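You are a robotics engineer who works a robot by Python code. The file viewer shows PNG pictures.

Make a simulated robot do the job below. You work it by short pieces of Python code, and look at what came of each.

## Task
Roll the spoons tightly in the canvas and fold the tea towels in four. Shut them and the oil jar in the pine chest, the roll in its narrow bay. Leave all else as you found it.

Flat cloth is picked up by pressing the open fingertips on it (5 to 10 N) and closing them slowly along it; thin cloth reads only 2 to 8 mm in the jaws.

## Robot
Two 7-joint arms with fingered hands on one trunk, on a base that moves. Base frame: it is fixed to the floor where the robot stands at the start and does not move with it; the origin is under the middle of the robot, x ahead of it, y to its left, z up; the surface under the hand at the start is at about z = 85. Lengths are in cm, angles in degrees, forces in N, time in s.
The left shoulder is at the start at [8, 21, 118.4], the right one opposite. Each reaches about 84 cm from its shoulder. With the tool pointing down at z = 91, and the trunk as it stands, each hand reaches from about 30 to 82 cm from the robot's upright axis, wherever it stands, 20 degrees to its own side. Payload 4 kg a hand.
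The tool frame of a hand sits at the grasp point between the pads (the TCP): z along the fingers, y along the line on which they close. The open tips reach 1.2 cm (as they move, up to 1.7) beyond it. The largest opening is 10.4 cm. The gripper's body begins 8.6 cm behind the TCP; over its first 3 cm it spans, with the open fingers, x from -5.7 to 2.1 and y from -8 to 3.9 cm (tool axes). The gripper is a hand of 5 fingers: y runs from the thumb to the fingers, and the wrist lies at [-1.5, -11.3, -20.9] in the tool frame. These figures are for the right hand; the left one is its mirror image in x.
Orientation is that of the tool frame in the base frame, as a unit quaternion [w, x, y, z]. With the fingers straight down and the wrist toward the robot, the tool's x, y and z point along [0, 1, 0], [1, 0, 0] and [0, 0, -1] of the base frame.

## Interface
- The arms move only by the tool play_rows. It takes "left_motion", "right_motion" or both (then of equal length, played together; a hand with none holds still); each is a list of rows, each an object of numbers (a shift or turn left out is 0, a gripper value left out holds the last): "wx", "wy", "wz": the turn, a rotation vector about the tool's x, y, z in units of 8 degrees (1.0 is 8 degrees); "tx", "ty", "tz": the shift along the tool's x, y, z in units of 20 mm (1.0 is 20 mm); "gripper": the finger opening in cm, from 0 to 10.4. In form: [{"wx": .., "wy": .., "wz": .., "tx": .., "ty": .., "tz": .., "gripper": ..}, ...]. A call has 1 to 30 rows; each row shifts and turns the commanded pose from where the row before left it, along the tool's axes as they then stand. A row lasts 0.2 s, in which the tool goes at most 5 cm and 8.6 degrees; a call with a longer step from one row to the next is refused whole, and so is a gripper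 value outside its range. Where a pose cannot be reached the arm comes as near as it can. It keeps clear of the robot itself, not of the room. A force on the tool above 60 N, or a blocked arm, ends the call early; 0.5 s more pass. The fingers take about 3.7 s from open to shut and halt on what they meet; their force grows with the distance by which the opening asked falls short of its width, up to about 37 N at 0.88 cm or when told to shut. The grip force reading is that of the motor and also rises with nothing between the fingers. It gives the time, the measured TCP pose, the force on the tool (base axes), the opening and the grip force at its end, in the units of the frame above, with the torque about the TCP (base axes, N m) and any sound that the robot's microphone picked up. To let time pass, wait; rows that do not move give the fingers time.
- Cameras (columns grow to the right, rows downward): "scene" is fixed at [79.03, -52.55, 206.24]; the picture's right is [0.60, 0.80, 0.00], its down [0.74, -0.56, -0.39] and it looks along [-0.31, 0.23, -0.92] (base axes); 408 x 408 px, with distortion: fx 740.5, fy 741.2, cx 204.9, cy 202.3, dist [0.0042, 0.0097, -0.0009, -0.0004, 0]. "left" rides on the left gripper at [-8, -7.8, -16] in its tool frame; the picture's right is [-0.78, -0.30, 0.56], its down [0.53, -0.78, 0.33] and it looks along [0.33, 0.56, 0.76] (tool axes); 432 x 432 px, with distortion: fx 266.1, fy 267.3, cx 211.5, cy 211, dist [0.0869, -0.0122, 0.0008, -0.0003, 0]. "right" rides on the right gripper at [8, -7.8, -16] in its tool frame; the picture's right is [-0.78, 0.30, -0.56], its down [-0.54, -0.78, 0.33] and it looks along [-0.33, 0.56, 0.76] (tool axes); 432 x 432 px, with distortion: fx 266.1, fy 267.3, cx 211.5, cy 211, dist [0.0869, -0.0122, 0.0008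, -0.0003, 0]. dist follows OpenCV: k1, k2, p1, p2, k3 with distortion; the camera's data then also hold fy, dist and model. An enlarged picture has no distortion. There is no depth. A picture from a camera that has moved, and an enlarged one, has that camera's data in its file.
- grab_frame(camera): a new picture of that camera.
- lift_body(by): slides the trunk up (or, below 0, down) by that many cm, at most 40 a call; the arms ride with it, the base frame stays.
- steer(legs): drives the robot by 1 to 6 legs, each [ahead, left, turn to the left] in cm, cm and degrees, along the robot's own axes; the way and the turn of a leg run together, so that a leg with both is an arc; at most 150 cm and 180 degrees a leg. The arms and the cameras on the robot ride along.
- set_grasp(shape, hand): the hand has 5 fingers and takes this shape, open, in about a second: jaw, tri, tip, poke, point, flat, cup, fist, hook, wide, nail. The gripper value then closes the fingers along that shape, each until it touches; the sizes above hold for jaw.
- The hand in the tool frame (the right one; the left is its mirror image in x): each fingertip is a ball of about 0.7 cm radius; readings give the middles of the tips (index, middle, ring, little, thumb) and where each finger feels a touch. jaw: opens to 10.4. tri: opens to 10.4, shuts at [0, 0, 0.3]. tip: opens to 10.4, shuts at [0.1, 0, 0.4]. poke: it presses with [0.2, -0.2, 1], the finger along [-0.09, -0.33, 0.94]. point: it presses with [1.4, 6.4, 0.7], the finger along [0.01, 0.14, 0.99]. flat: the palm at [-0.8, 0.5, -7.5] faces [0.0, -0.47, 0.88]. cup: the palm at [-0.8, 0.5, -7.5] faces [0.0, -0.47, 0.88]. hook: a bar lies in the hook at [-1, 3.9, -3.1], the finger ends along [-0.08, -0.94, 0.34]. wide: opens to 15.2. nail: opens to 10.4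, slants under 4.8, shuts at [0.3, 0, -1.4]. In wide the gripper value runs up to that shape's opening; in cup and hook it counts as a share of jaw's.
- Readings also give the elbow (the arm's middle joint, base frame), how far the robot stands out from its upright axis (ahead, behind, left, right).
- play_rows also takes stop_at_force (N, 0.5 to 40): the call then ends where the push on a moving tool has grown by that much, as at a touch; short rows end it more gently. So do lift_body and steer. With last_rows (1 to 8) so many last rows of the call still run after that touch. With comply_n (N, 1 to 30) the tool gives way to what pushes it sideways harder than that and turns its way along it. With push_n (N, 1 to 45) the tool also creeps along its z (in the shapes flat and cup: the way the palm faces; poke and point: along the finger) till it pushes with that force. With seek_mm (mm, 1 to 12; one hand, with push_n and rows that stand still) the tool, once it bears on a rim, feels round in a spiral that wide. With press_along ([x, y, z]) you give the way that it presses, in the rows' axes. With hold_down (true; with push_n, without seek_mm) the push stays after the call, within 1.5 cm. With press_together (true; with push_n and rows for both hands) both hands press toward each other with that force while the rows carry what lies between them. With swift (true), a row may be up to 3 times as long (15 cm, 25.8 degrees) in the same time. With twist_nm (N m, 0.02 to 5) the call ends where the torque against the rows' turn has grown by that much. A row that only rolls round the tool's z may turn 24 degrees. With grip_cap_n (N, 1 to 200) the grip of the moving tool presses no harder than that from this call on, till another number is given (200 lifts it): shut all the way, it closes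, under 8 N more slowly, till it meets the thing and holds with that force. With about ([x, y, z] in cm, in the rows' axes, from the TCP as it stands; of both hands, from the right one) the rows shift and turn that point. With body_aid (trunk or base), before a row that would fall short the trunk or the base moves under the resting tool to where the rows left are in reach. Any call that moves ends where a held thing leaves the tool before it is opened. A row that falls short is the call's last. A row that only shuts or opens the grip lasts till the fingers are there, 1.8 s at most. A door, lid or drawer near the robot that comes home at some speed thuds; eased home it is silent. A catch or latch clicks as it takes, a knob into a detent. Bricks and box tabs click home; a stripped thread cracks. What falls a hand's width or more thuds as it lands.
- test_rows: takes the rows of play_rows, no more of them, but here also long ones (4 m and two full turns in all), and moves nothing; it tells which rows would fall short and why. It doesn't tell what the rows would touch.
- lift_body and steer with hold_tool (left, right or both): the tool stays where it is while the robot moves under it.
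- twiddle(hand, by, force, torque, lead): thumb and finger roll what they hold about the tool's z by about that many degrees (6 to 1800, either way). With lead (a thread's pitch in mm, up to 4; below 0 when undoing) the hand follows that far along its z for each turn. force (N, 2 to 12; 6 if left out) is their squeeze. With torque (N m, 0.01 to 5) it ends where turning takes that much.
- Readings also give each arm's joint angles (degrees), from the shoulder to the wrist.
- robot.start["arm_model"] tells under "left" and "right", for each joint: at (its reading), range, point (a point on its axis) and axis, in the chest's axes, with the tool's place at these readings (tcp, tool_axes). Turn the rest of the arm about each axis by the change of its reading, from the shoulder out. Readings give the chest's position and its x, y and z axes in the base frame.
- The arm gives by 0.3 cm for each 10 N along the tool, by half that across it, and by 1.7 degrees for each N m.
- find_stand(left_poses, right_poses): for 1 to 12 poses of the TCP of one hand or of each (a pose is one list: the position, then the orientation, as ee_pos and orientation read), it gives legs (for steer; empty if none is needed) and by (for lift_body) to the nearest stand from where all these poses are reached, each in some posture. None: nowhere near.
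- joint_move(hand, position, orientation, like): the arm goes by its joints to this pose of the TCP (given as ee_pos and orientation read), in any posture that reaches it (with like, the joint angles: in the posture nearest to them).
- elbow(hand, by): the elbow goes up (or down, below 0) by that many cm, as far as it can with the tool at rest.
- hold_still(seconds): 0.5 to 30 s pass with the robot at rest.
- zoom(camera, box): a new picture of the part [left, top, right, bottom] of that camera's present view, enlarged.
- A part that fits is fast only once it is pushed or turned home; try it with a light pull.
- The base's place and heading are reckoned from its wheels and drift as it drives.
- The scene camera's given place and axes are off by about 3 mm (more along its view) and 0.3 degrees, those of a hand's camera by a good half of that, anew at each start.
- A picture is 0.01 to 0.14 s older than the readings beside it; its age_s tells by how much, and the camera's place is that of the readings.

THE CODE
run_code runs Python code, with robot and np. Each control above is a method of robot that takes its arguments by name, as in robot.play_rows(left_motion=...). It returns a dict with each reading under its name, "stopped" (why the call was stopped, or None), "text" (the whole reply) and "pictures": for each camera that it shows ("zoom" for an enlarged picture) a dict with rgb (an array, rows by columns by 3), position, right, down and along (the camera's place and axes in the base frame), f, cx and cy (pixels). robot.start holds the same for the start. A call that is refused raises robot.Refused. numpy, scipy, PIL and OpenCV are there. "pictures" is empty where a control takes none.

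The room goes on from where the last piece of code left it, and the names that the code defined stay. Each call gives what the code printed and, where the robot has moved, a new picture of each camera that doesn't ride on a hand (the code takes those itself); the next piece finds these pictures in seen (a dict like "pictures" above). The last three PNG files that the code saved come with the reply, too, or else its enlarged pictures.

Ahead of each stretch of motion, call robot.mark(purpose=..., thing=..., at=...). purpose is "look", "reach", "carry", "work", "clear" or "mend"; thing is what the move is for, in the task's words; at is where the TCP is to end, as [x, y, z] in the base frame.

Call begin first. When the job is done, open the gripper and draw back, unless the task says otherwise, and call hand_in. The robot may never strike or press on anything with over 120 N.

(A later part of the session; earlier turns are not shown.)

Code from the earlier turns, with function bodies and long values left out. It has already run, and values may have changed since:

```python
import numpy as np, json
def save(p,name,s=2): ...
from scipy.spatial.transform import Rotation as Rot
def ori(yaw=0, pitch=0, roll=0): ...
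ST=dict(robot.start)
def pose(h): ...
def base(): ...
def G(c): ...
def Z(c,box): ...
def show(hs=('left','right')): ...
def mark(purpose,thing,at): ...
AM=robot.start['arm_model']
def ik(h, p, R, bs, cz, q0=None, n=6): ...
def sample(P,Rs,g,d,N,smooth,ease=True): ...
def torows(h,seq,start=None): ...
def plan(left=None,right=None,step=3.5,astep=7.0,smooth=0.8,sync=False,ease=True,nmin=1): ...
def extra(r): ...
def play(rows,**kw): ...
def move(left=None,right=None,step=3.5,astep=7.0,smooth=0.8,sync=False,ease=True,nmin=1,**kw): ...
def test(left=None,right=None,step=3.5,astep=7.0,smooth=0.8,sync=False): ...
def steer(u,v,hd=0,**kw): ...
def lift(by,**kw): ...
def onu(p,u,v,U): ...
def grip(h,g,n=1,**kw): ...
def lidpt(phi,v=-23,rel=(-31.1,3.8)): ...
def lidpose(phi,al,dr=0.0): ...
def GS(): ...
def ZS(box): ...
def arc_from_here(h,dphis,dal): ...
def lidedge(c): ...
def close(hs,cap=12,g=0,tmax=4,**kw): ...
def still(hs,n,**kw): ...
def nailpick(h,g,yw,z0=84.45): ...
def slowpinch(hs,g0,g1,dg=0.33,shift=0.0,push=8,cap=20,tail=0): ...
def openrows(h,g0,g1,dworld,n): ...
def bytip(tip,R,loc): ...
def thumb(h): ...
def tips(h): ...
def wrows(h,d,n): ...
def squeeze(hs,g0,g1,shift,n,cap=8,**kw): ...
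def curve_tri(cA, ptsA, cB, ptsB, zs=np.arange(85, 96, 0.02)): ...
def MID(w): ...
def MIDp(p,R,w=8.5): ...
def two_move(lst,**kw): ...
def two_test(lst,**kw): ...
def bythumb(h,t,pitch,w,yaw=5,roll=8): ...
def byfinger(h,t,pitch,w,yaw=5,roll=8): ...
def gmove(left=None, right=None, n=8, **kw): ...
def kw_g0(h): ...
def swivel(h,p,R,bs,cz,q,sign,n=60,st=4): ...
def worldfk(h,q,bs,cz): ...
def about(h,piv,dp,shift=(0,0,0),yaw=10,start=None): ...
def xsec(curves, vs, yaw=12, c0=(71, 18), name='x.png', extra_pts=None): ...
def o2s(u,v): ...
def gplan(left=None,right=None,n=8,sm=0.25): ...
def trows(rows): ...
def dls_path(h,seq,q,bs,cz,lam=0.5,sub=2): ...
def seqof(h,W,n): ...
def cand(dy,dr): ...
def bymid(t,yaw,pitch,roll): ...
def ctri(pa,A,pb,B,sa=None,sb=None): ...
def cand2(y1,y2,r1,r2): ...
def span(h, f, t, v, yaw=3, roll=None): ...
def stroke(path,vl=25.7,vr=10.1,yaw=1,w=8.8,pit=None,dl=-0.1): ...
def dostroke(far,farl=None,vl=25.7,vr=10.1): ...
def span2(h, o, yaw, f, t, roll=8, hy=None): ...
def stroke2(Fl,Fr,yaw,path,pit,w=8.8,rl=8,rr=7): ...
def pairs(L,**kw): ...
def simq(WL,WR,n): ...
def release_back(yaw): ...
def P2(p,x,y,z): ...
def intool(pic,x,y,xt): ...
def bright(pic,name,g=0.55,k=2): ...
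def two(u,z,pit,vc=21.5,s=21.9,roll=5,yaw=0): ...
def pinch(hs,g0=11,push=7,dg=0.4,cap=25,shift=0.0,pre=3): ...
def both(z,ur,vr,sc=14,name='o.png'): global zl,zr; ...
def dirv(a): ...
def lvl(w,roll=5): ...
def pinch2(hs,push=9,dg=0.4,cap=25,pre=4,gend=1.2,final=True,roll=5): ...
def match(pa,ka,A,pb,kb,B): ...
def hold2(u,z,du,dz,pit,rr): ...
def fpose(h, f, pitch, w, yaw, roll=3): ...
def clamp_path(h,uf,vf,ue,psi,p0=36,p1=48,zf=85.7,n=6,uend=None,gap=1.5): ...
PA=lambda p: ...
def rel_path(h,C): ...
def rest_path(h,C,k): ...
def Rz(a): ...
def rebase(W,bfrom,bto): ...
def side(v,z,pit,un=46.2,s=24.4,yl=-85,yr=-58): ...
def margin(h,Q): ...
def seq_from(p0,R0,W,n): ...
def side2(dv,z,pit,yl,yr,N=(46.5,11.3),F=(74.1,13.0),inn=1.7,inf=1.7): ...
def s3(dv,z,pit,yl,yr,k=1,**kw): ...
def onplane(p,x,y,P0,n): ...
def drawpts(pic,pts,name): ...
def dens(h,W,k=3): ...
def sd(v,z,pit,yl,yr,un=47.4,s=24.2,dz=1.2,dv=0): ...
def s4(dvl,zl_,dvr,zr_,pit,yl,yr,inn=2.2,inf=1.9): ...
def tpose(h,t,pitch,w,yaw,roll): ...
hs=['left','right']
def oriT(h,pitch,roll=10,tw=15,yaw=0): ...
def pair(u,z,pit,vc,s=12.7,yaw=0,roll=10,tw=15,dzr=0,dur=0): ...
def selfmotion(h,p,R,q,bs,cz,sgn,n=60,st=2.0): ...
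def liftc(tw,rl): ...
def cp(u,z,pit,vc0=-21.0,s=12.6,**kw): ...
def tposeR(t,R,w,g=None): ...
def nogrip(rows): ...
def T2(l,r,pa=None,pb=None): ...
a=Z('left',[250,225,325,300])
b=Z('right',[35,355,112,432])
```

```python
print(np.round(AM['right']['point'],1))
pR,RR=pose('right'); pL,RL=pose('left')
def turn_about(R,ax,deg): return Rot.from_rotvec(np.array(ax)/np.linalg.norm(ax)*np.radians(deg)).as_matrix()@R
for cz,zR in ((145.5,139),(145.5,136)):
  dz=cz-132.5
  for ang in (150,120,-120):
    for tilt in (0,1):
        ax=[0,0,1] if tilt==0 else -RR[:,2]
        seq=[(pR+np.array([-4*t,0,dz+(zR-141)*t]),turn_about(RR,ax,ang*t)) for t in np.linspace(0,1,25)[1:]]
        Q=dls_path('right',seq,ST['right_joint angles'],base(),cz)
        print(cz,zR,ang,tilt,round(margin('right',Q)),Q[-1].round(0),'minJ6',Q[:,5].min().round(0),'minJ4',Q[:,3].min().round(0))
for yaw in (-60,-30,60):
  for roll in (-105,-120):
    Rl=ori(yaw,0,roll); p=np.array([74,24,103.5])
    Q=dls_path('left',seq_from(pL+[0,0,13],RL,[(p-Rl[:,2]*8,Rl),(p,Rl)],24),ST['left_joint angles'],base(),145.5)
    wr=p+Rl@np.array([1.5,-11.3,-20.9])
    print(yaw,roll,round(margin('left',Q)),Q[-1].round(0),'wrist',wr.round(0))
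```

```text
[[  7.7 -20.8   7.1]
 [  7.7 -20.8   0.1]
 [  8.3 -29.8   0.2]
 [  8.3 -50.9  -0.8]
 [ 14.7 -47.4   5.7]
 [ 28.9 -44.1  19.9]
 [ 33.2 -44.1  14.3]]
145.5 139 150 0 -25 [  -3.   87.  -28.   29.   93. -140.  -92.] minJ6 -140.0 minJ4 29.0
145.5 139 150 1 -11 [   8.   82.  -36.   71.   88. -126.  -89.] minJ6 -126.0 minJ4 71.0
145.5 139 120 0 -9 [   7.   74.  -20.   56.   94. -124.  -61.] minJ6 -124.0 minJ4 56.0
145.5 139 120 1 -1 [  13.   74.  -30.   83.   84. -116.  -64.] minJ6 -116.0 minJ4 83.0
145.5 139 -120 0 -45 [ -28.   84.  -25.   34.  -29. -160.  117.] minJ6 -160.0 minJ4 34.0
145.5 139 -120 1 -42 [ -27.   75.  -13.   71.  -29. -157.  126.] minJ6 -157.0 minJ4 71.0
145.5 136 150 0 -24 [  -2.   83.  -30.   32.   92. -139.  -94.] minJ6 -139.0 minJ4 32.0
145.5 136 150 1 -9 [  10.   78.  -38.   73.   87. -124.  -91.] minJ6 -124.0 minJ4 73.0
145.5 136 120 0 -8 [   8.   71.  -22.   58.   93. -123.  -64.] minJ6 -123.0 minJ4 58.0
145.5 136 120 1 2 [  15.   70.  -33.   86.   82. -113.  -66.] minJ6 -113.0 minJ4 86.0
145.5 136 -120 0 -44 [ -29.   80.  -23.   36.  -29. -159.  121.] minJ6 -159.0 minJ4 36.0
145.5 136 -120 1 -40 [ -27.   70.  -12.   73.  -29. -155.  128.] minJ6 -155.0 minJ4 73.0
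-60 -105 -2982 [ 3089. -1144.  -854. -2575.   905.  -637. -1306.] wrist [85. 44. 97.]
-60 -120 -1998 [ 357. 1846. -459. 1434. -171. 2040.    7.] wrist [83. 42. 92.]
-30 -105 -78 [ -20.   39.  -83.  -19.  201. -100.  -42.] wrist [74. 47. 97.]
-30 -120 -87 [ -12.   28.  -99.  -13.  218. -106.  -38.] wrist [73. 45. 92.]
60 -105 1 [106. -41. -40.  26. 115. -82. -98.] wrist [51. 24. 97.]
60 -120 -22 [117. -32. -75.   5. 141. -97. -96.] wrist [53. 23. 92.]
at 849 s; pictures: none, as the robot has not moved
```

```python
Rl=ori(18,0,-78); tgt=np.array([76.2,21.4,93.4])
stage=tgt-Rl[:,2]*6.5
print(stage)
WL=[(np.array([72,36,99.]),ori(10,0,-72),3.4),(stage,Rl,3.0)]
simq([w[:2] for w in WL],None,10)
rows=gplan(WL,None,n=9)
mark('reach','yellow tea towel: lowest corner',tgt)
if trows(rows): play(rows)
show(['left'])
a=Z('left',[170,160,350,340]); save(a,'a.png')
b=Z('right',[10,332,110,432]); save(b,'b.png')
```

```text
[74.24 27.45 94.75]
left
[[ 62. -15. -41.  98.  66. -64.  -8.]
 [ 64. -22. -54.  84.  78. -41. -24.]]
  | left joints allow a turn about the tool's z of: [50.0, -80.0] / stops so far: 1, the hardest at 65 N
left p [74.28 27.53 94.78] ypr [ 17.8   0.1 -77.5] F [-4.8  1.8  1.7] w 3.16 gf 0.1 elb [ 28.  38. 106.] J [66.4, -23.7, -53.1, 85.3, 75.4, -43.4, -24.1]
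base [27.23 28.66  0.28] chest z 132.54 t 851.9 stopped None
at 852 s; pictures: scene, a.png, b.png
```

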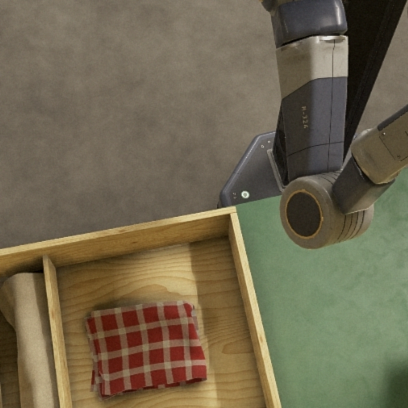

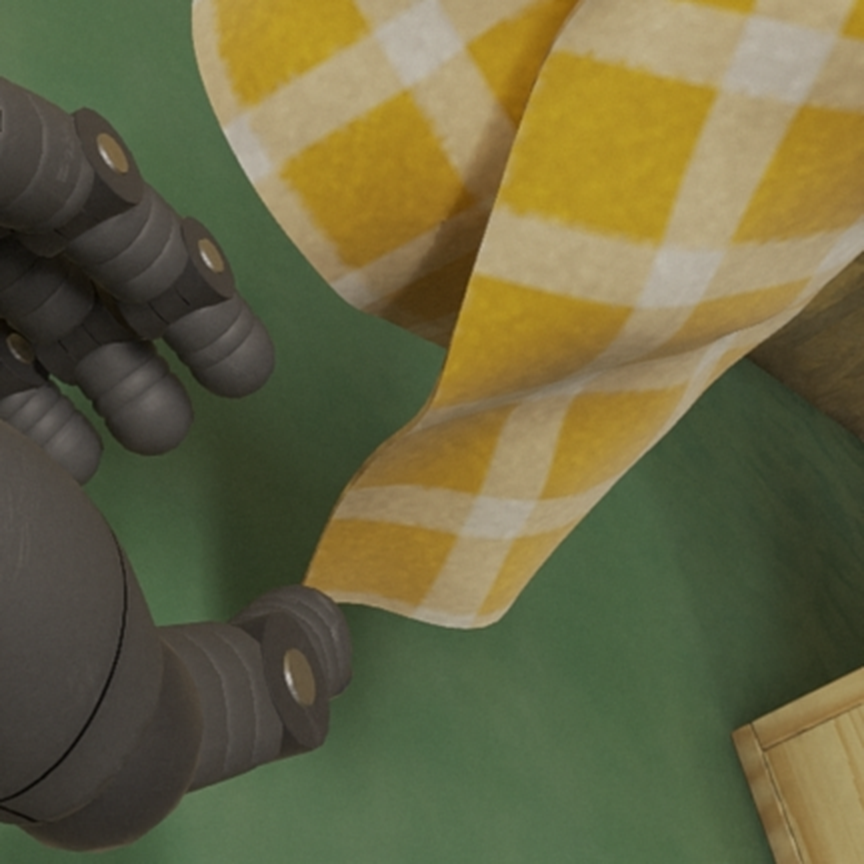

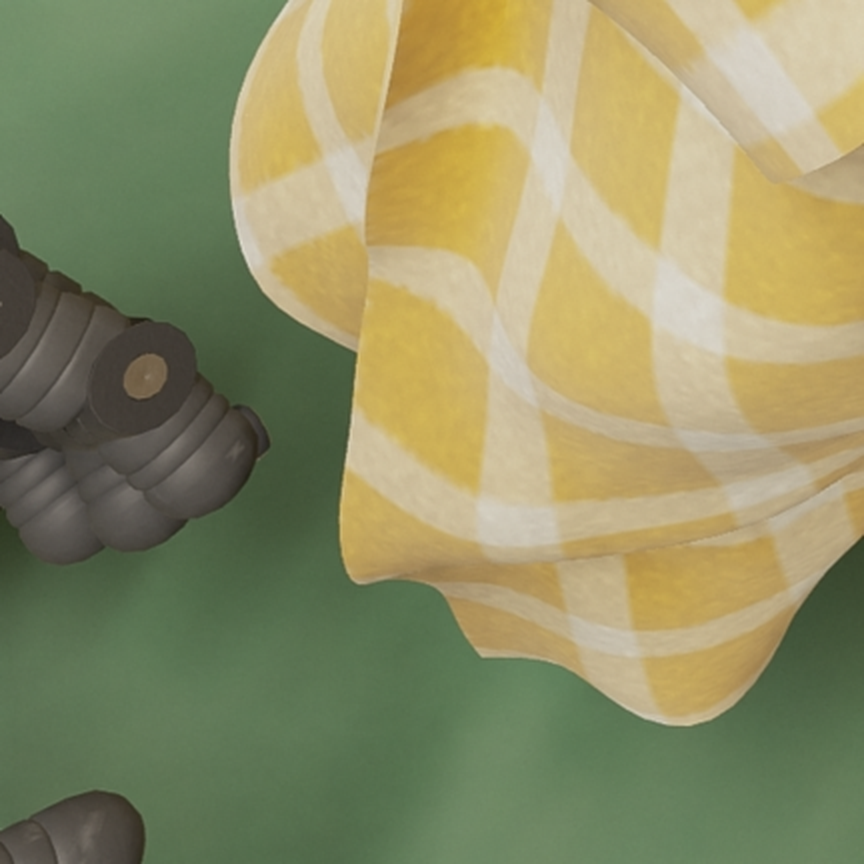

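```python
c1=np.array(T2((495,517),(600,638))[0]); s1=np.array(T2((340,500),(440,592))[0]); h1=np.array(T2((445,622),(640,718))[0]); print(c1,s1,h1)
tgt=np.array([76.15,21.4,93.5])+(c1-np.array([76.1,21.3,95.5]))
Rl=ori(12,0,-80)
rows=gplan([(tgt+np.array([-0.3,2.8,0.5]),ori(15,0,-79),2.8),(tgt,Rl,2.4)],None,n=6)
if trows(rows): play(rows)
show(['left'])
p,R=pose('left')
a=Z('left',[150,180,310,340]); drawpts(a,[p+R@np.array(t) for t in ([0,0,0.3],[0,0.6,0.3],[0,-0.6,0.3])],'a.png')
b=Z('right',[10,332,110,432]); drawpts(b,[p+R@np.array(t) for t in ([0,0,0.3],[0,0.6,0.3],[0,-0.6,0.3])],'b.png')
```

```text
[76.  21.5 95.3] [76.3 23.8 93.8] [75.9 19.9 92.5]
  | left joints allow a turn about the tool's z of: [30.0, -10.0] / stops so far: 1, the hardest at 65 N
left p [76.1  21.66 93.33] ypr [ 12.3   0.1 -80.3] F [-3.1  3.   0. ] w 2.56 gf 0.1 elb [ 32.  40. 104.] J [81.1, -18.5, -77.4, 72.4, 84.9, -38.9, -29.8]
base [27.23 28.66  0.28] chest z 132.54 t 853.6 stopped None
at 854 s; pictures: scene, a.png, b.png
```

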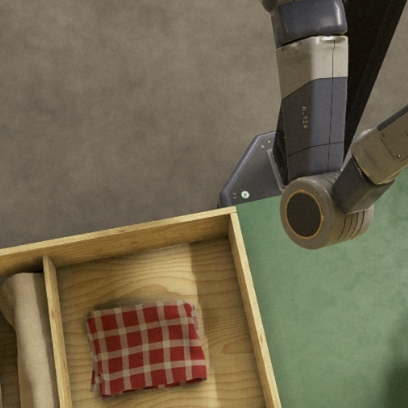

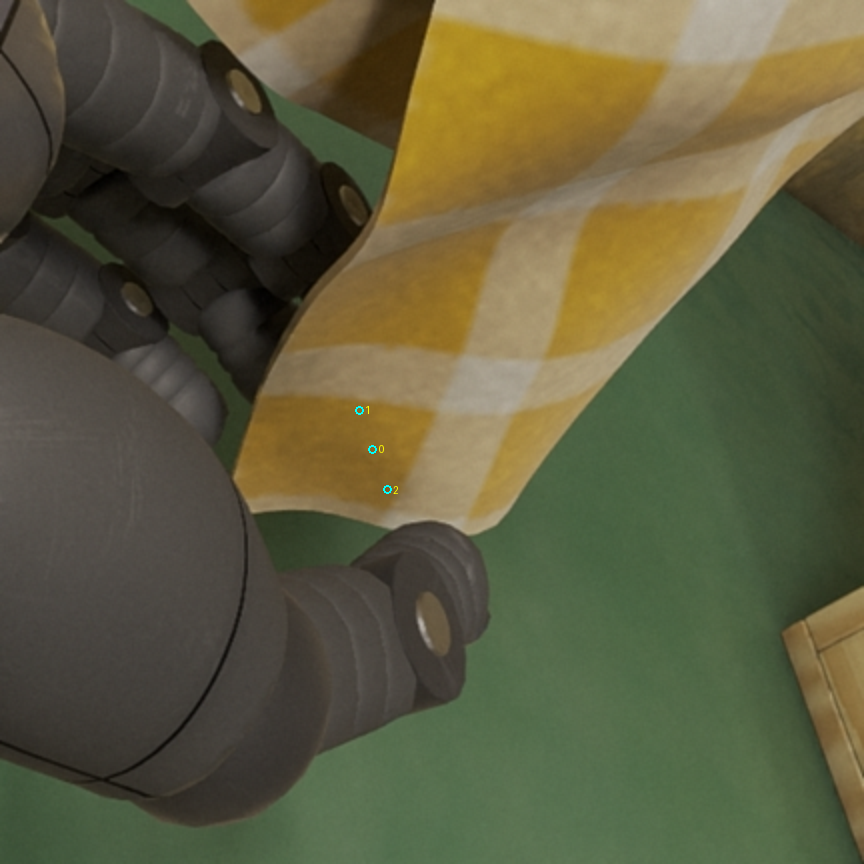

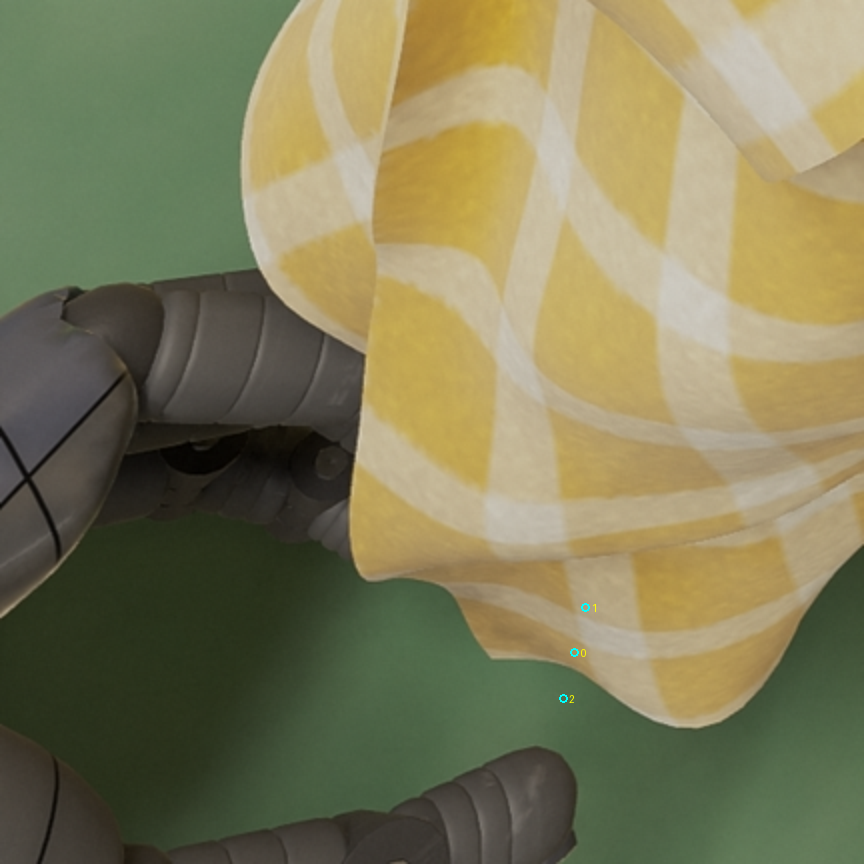

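```python
mark('work','yellow tea towel: clamp the lowest corner',tgt)
close('left',15,0,0)
WL=[(np.array([78.5,30,104.]),ori(5,10,-72)),(np.array([79,34,117.]),ori(0,20,-66)),(np.array([79,34,129.]),ori(0,25,-62))]
WR=[(np.array([74,16,123.]),ori(0,16,12)),(np.array([69,13,115.]),ori(0,10,25)),(np.array([66,14,107.]),ori(0,5,35))]
simq(WL,WR,18)
rows=plan(WL,WR,step=3.2,sync=True)
mark('carry','yellow tea towel: hang it from the clamped corner',WL[-1][0])
ok=trows(rows)
if ok:
    play(rows)
    show(hs)
    save(G('left'),'a.png'); save(G('right'),'b.png')
```

```text
| left joints allow a turn about the tool's z of: [30.0, -10.0] / stops so far: 1, the hardest at 65 N
left
[[ 111.  -14. -101.   91.   65.  -57.  -10.]
 [ 136.  -29. -114.  104.   51.  -82.   -5.]
 [ 145.  -46. -127.  112.   36.  -94.    5.]]
right
[[  20.   48.  -28.  126.   23. -111.   33.]
 [  35.   20.  -22.  133.   36. -101.   19.]
 [  40.   -3.  -18.  129.   41.  -91.    3.]]
  | left joints allow a turn about the tool's z of: [190.0, -140.0] / right joints allow a turn about the tool's z of: [50.0, -210.0] / stops so far: 1, the hardest at 65 N
left p [ 78.98  33.98 129.01] ypr [  0.1  24.8 -62.1] F [-2.4  1.9  0.6] w 0.0 gf 14.8 elb [ 48.  69. 113.] J [52.4, 52.1, -60.3, 112.4, 68.0, -41.9, 46.1]
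right p [ 66.02  14.14 106.99] ypr [-0.4  5.2 35. ] F [-0.9 -0.7  1.8] w 0.3 gf 15.4 elb [ 32.  10. 103.] J [38.5, -3.8, -16.6, 130.3, 40.8, -90.2, 3.2]
base [27.23 28.66  0.28] chest z 132.5 t 859.2 stopped None
at 860 s; pictures: scene, a.png, b.png
```

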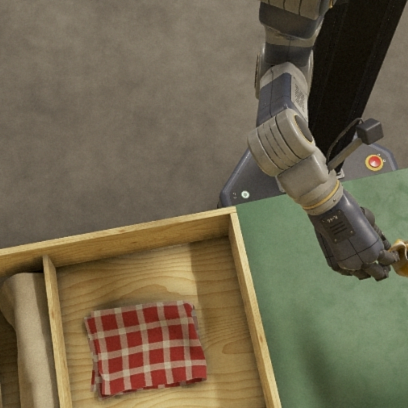

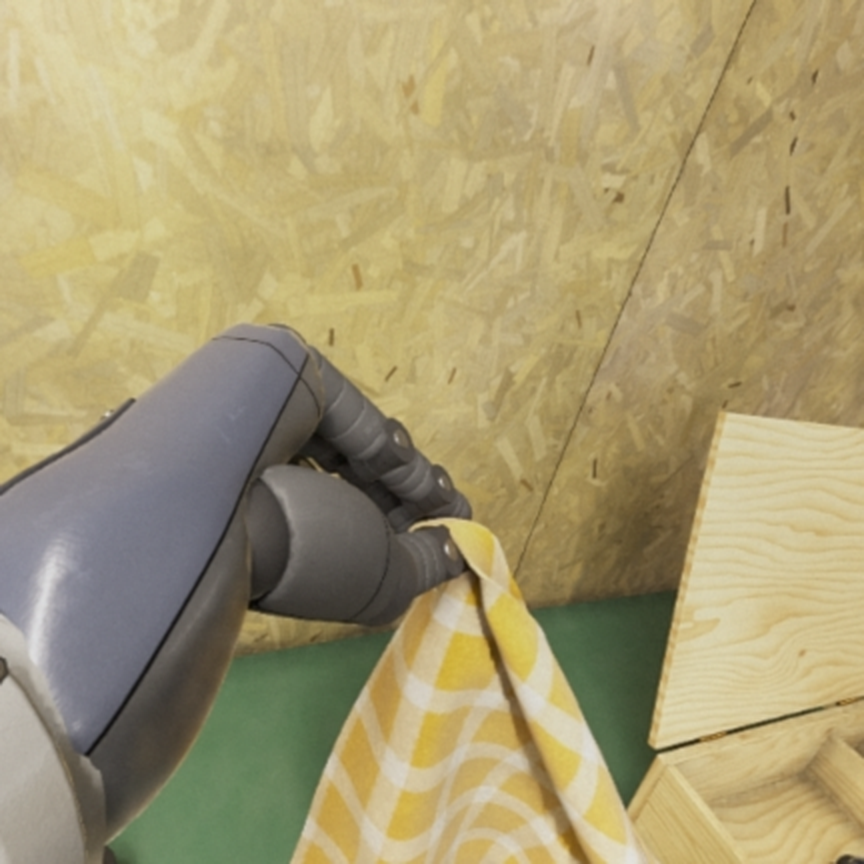

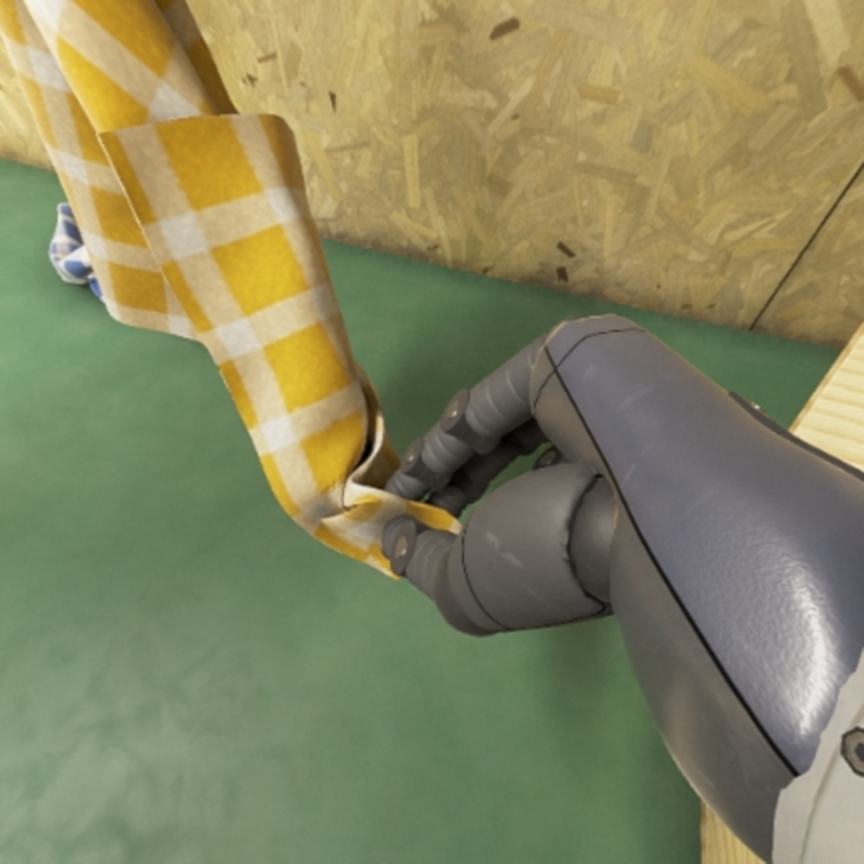

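```python
p,R=pose('right')
WR=[(p,R,1.6),(p+np.array([0,-1.0,0.8]),R,2.8),(p+np.array([1,-3,2]),ori(0,3,45),3.6),(np.array([70,11,110.]),ori(0,0,60),3.6)]
mark('clear','yellow tea towel',WR[-1][0])
rows=gplan(None,WR,n=9)
if trows(rows): play(rows); robot.hold_still(seconds=0.8)
show(hs)
save(G('left'),'a.png'); save(G('right'),'b.png')
```

```text
| right joints allow a turn about the tool's z of: [180.0, -170.0] / stops so far: 1, the hardest at 65 N
left p [ 79.03  33.99 129.04] ypr [  0.2  24.8 -62.2] F [-2.3  2.2  1. ] w 0.0 gf 14.8 elb [ 48.  69. 113.] J [52.4, 52.0, -60.3, 112.4, 68.1, -41.8, 45.8]
right p [ 69.97  10.95 109.99] ypr [ 0.2 -0.3 60.2] F [-3.1 -3.6 -1.1] w 3.59 gf 0.0 elb [ 37.   5. 103.] J [42.8, 9.7, -9.3, 110.1, 67.3, -94.8, 11.6]
base [27.23 28.66  0.28] chest z 132.53 t 863.1 stopped None
at 865 s; pictures: scene, a.png, b.png
```

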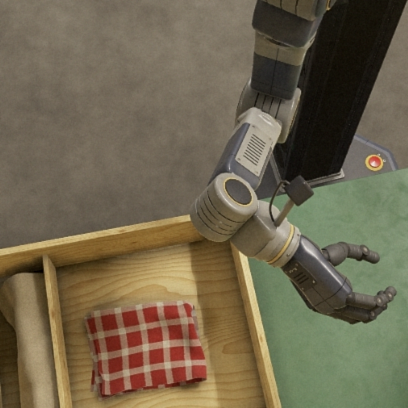

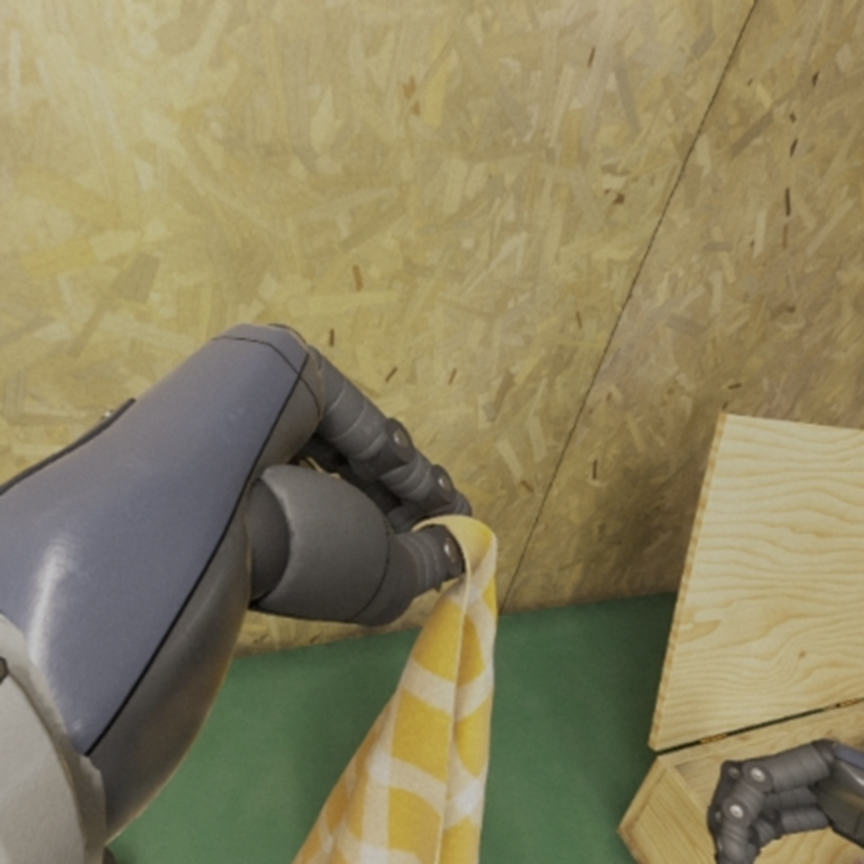

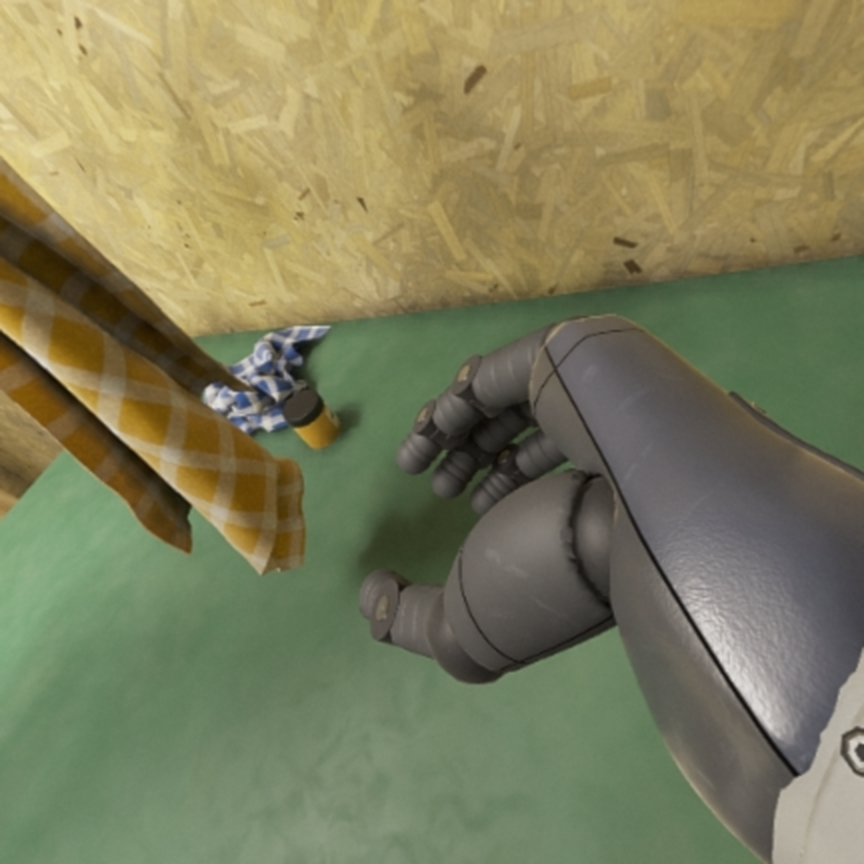

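```python
b=Z('right',[0,70,230,300]); bright(b,'b.png',0.7,1.1)
a=Z('left',[110,240,302,432]); save(a,'a.png')
```

```text
at 868 s; pictures: b.png, a.png
```

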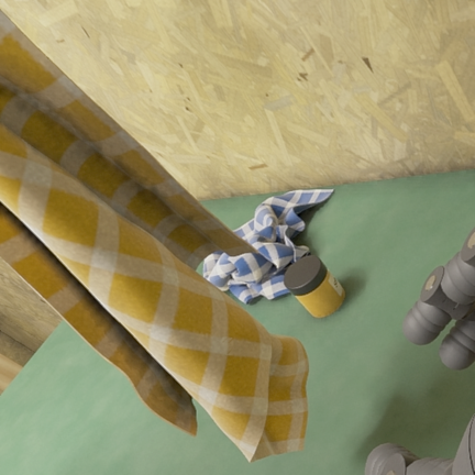

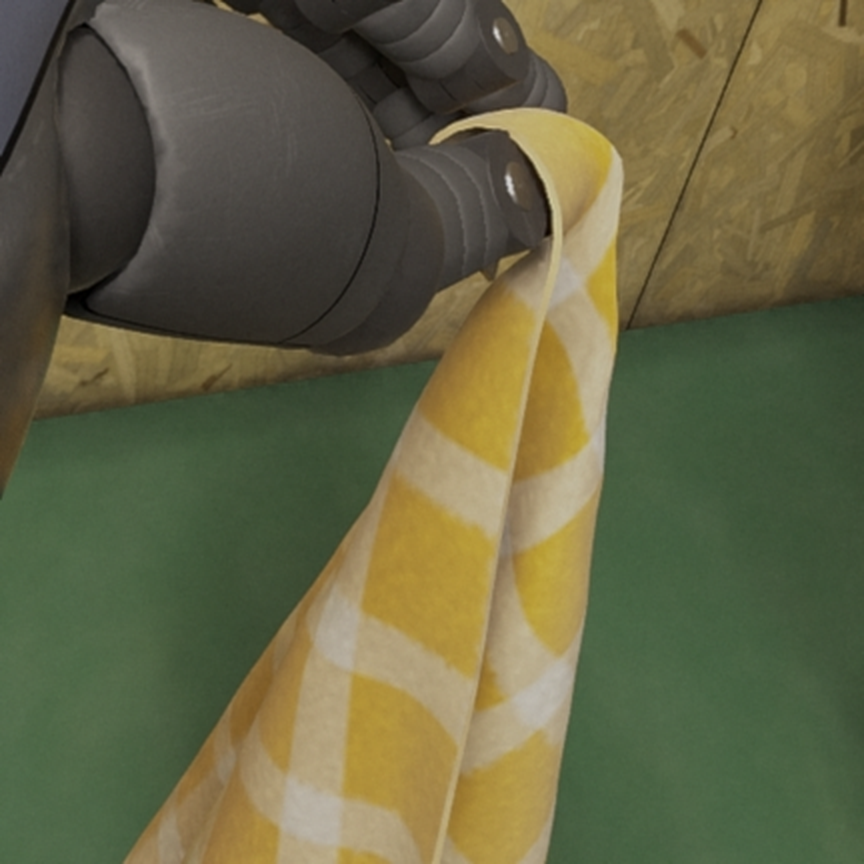

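```python
mark('carry','yellow tea towel: to the folding place',(50,11,129))
steer(19.2,54.5,-60)
robot.hold_still(seconds=0.8)
show(hs)
b=Z('right',[0,60,240,300]); save(b,'b.png')
a=ZS([228,60,408,280]); save(a,'a.png')
```

```text
| stops so far: 1, the hardest at 65 N
left p [ 48.28  11.14 129.06] ypr [-62.1  24.9 -62.3] F [1.8 3.5 2.6] w 0.0 gf 14.6 elb [ 65.  55. 113.] J [52.4, 52.0, -60.3, 112.4, 68.1, -41.8, 45.9]
right p [ 23.6    8.41 110.04] ypr [-62.2  -0.4  60.1] F [-3.8  1.9 -1.4] w 3.59 gf 0.0 elb [  4.  35. 103.] J [42.9, 9.8, -9.3, 110.2, 67.3, -94.9, 11.6]
base [ 19.52  54.57 -62.22] chest z 132.53 t 871.7 stopped None
at 873 s; pictures: scene, b.png, a.png
```

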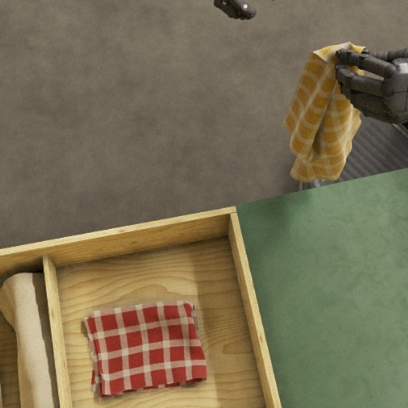

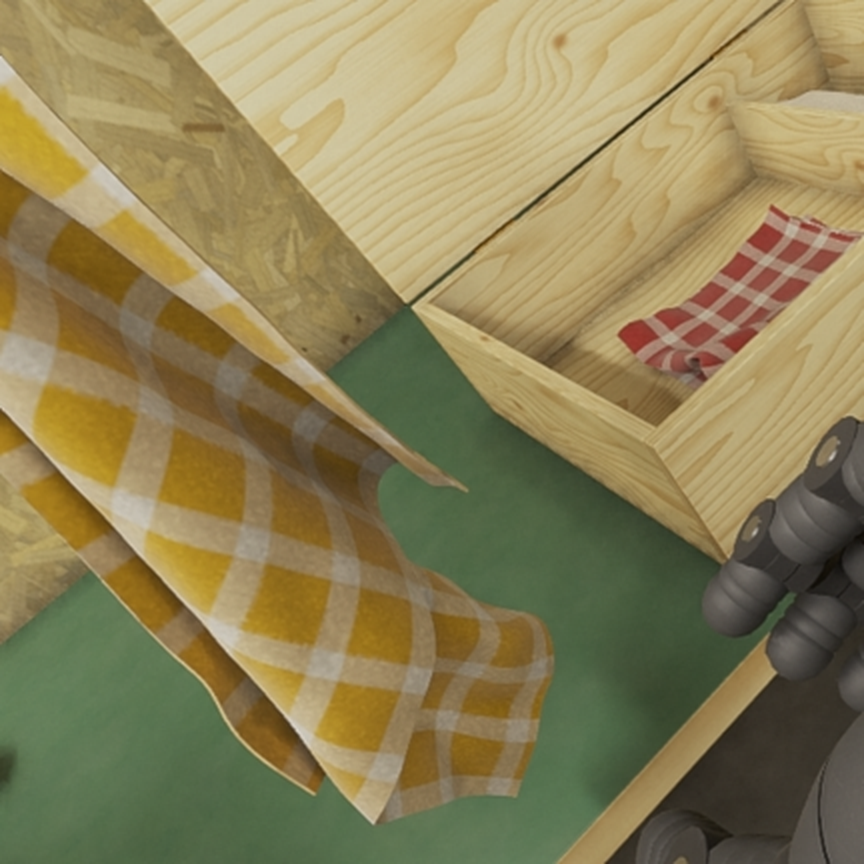

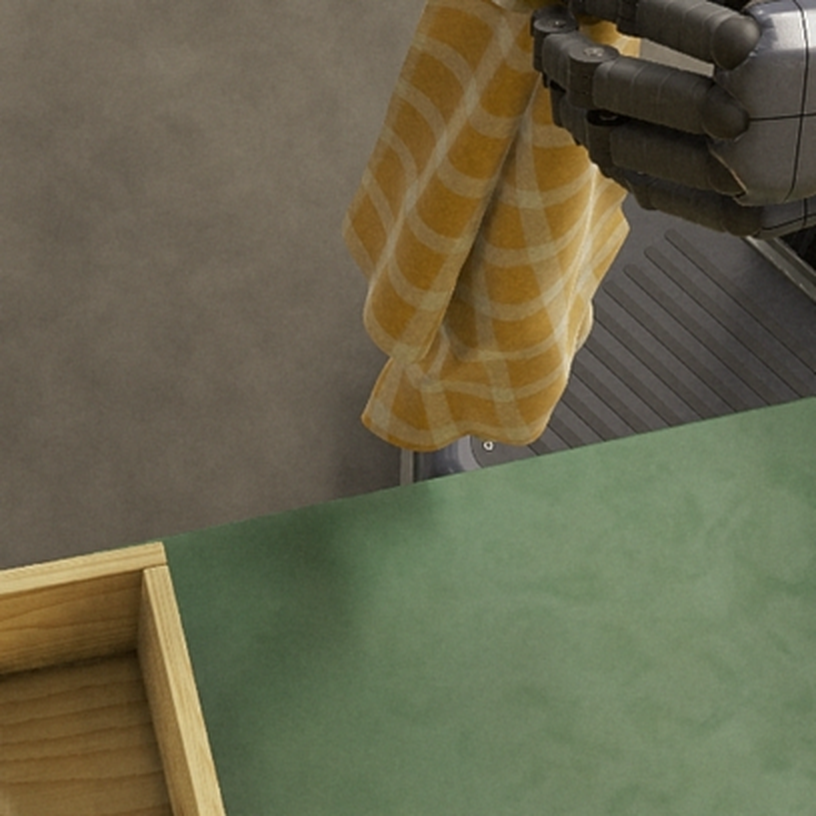

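```python
b=Z('right',[0,60,240,300]); a=ZS([268,30,378,190]); save(b,'b.png'); save(a,'a.png'); print(a['rgb'].shape)
```

```text
(408, 408, 3)
at 875 s; pictures: b.png, a.png
```

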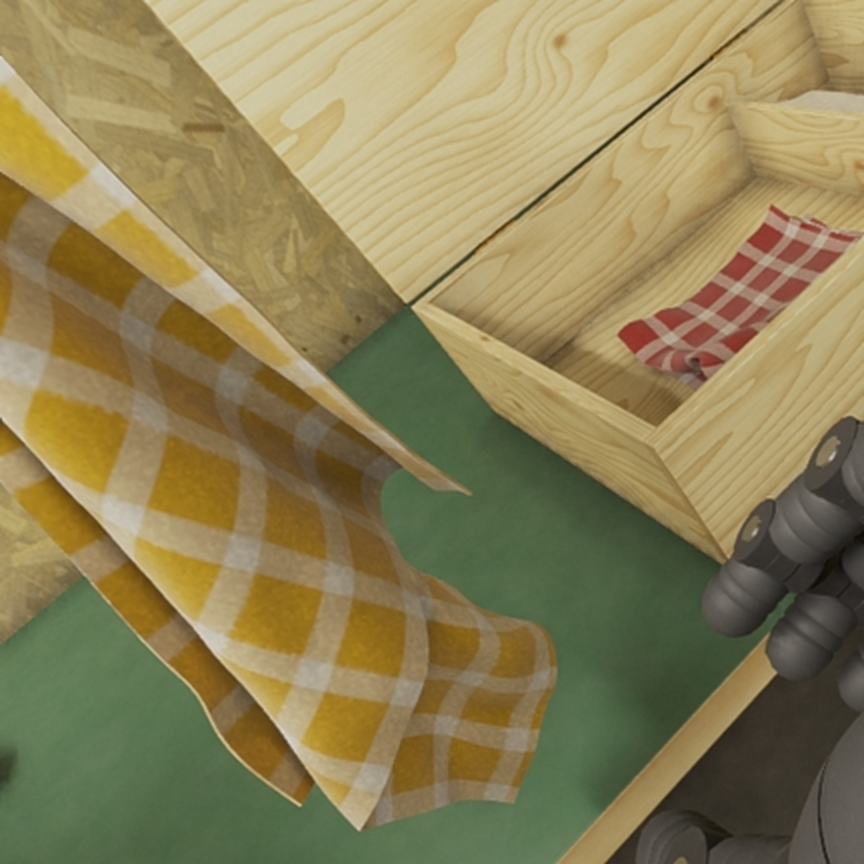

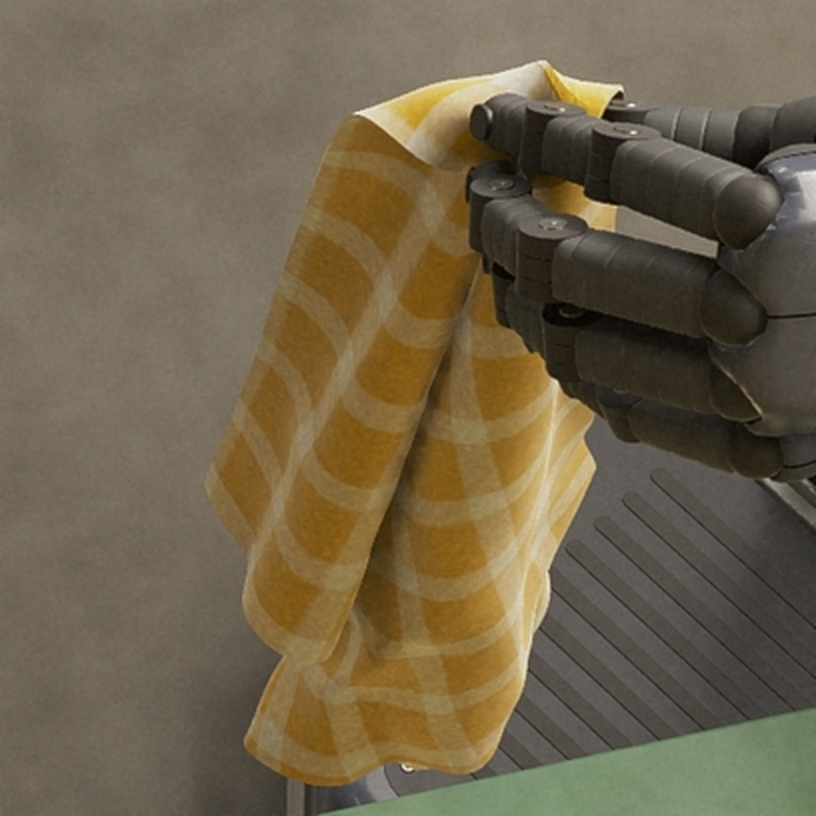

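```python
K=np.array(T2((206,485),(470,493))[0]); print('K2',T2((206,485),(470,493)))
print('hem stripes',T2((237,405),(325,375)),T2((258,345),(215,275)),T2((282,275),(110,180)))
print('side',T2((248,555),(415,470)),T2((245,610),(385,480)))
print('lowest',T2((245,745),(513,800)))
```

```text
K2 ([43.1, 7.1, 106.3], 0.11)
hem stripes ([44.0, 7.5, 112.5], 0.29) ([44.5, 7.7, 116.6], 0.44) ([44.5, 7.9, 120.1], 0.45)
side ([46.0, 7.6, 106.9], 0.0) ([47.5, 7.9, 106.4], 0.72)
lowest ([45.3, 12.1, 91.2], 2.56)
at 875 s; pictures: none, as the robot has not moved
```

```python
pL,RL=pose('left'); d=np.array([14,1.5,0])
Rr=ori(-76,0,78); Kp=K+d
stage=Kp-Rr[:,2]*5.5+Rr[:,0]*1.7; print(stage)
WL=[(pL+d,RL)]; WR=[(stage,Rr)]
simq(WL,WR,12)
rows=plan(WL,WR,step=2.5,sync=True)
mark('reach','yellow tea towel: second corner',Kp)
if trows(rows): play(rows); robot.hold_still(seconds=1.0)
show(hs)
b=Z('right',[60,130,290,360]); save(b,'b.png')
a=ZS([278,140,408,300]); save(a,'a.png')
```

```text
[ 52.22   7.38 109.11]
left
[[ 58.  56. -51.  91. 100. -51.  13.]]
right
[[  6.  17. -29.  88.  42. -27.  49.]]
  | left joints allow a turn about the tool's z of: [110.0, -160.0] / right joints allow a turn about the tool's z of: [170.0, 0.0] / stops so far: 1, the hardest at 65 N
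left p [ 62.23  12.56 129.  ] ypr [-62.1  24.8 -62.3] F [-0.5  3.3  3.4] w 0.0 gf 15.5 elb [ 66.  58. 114.] J [58.7, 55.7, -50.7, 92.5, 99.2, -51.3, 13.9]
right p [ 52.27   7.45 109.09] ypr [-76.1   0.1  77.9] F [-4.7  0.8 -1.6] w 3.59 gf 0.0 elb [  7.  31. 103.] J [4.5, 16.1, -27.4, 89.3, 40.3, -27.1, 50.4]
base [ 19.52  54.59 -62.22] chest z 132.47 t 878.2 stopped None
at 880 s; pictures: scene, b.png, a.png
```

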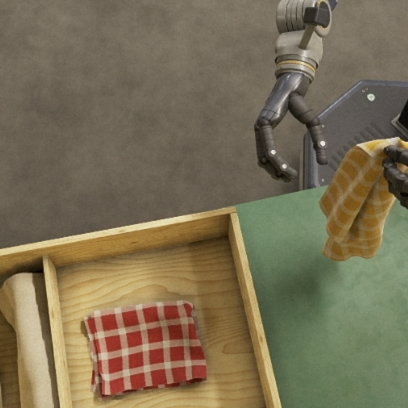

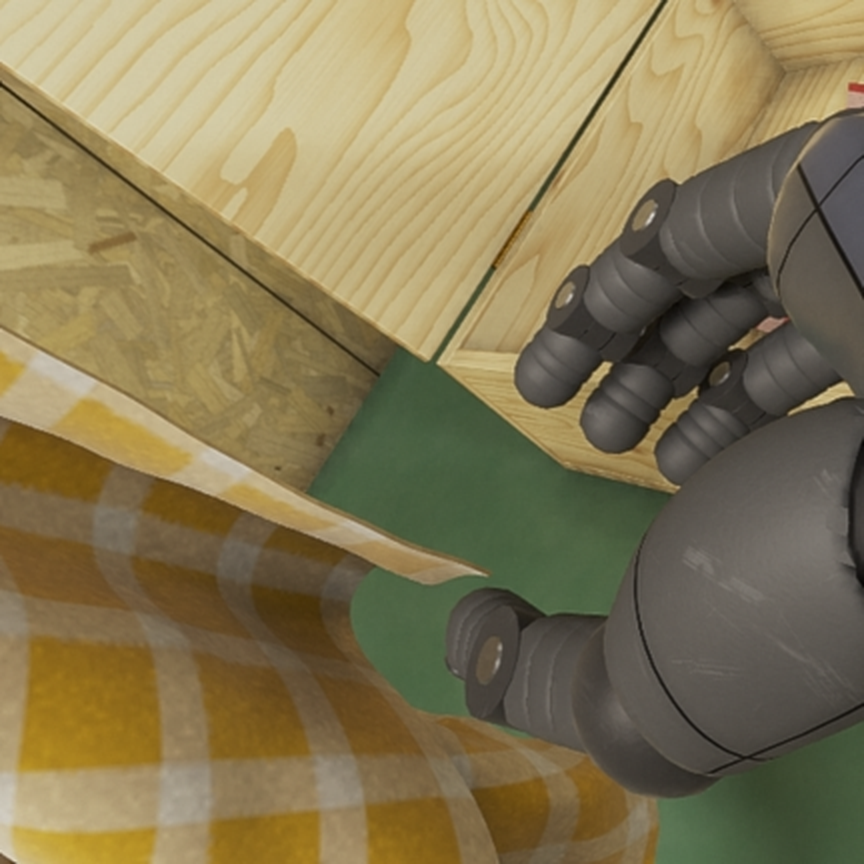

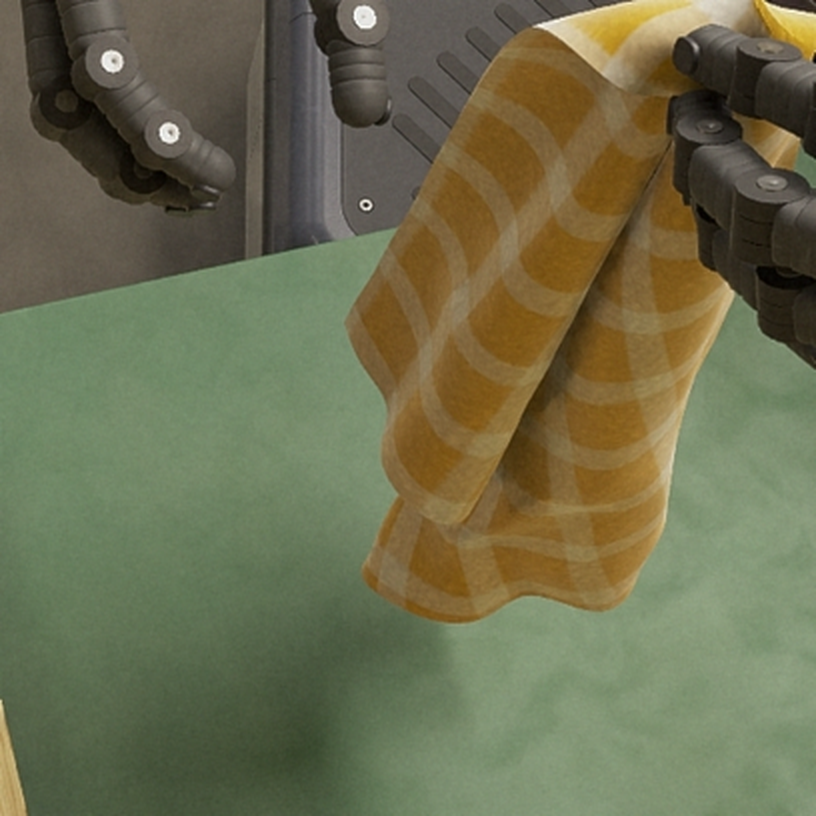

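```python
p,R=pose('right')
X=np.array(T2((345,323),(488,574))[0]); print(X,T2((345,323),(488,574))[1],(R.T@(X-p)).round(2))
robot.hold_still(seconds=2.0)
b=Z('right',[120,220,240,340]); a=ZS([300,170,360,230]); save(b,'b.png'); save(a,'a.png')
```

```text
[ 56.9   8.5 106.4] 0.13 [-1.63  0.09  5.21]
at 882 s; pictures: scene, b.png, a.png
```

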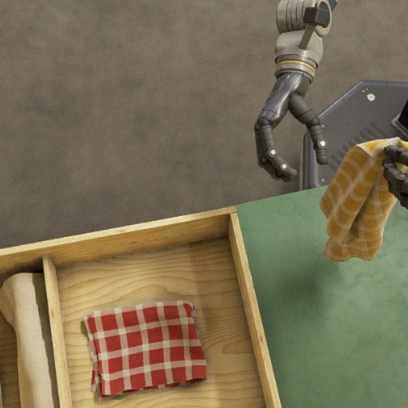

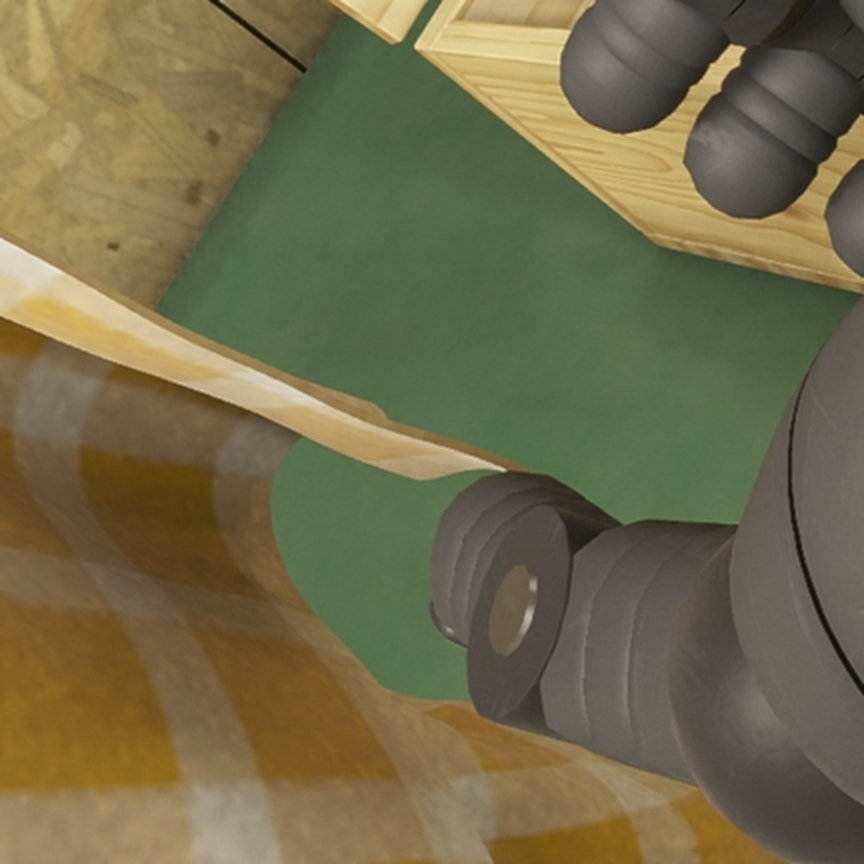

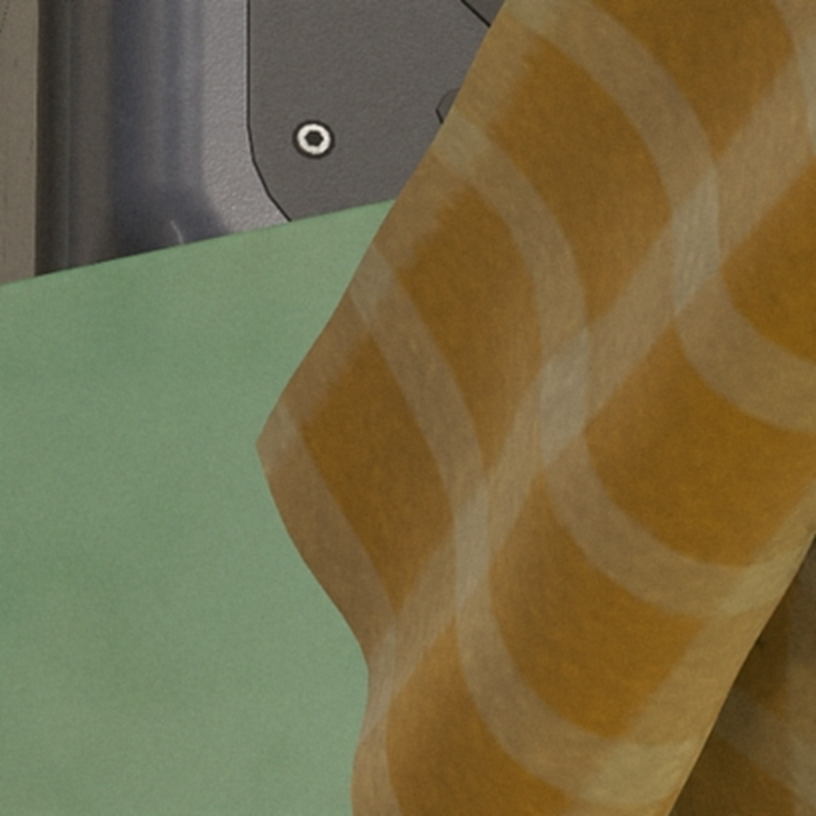

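```python
X=np.array(T2((256,444),(532,472))[0]); t=R.T@(X-p); print(X,t.round(2))
tgt=p+R@np.array([t[0]+1.7,t[1]+0.3,t[2]+1.6])
rows=gplan(None,[((p+tgt)/2,R,3.0),(tgt,ori(-78,0,79),2.4)],n=6)
if trows(rows): play(rows)
p,R=pose('right')
b=Z('right',[130,180,290,340]); drawpts(b,[p+R@np.array(t) for t in ([0,0,0.3],[0,0.6,0.3],[0,-0.6,0.3])],'b.png')
a=ZS([290,160,370,240]); drawpts(a,[p+R@np.array(t) for t in ([0,0,0.3],[0,0.6,0.3],[0,-0.6,0.3])],'a.png')
```

```text
[ 56.6   8.7 106.1] [-1.98 -0.18  5.03]
  | right joints allow a turn about the tool's z of: [170.0, -110.0] / stops so far: 1, the hardest at 65 N
at 884 s; pictures: scene, b.png, a.png
```

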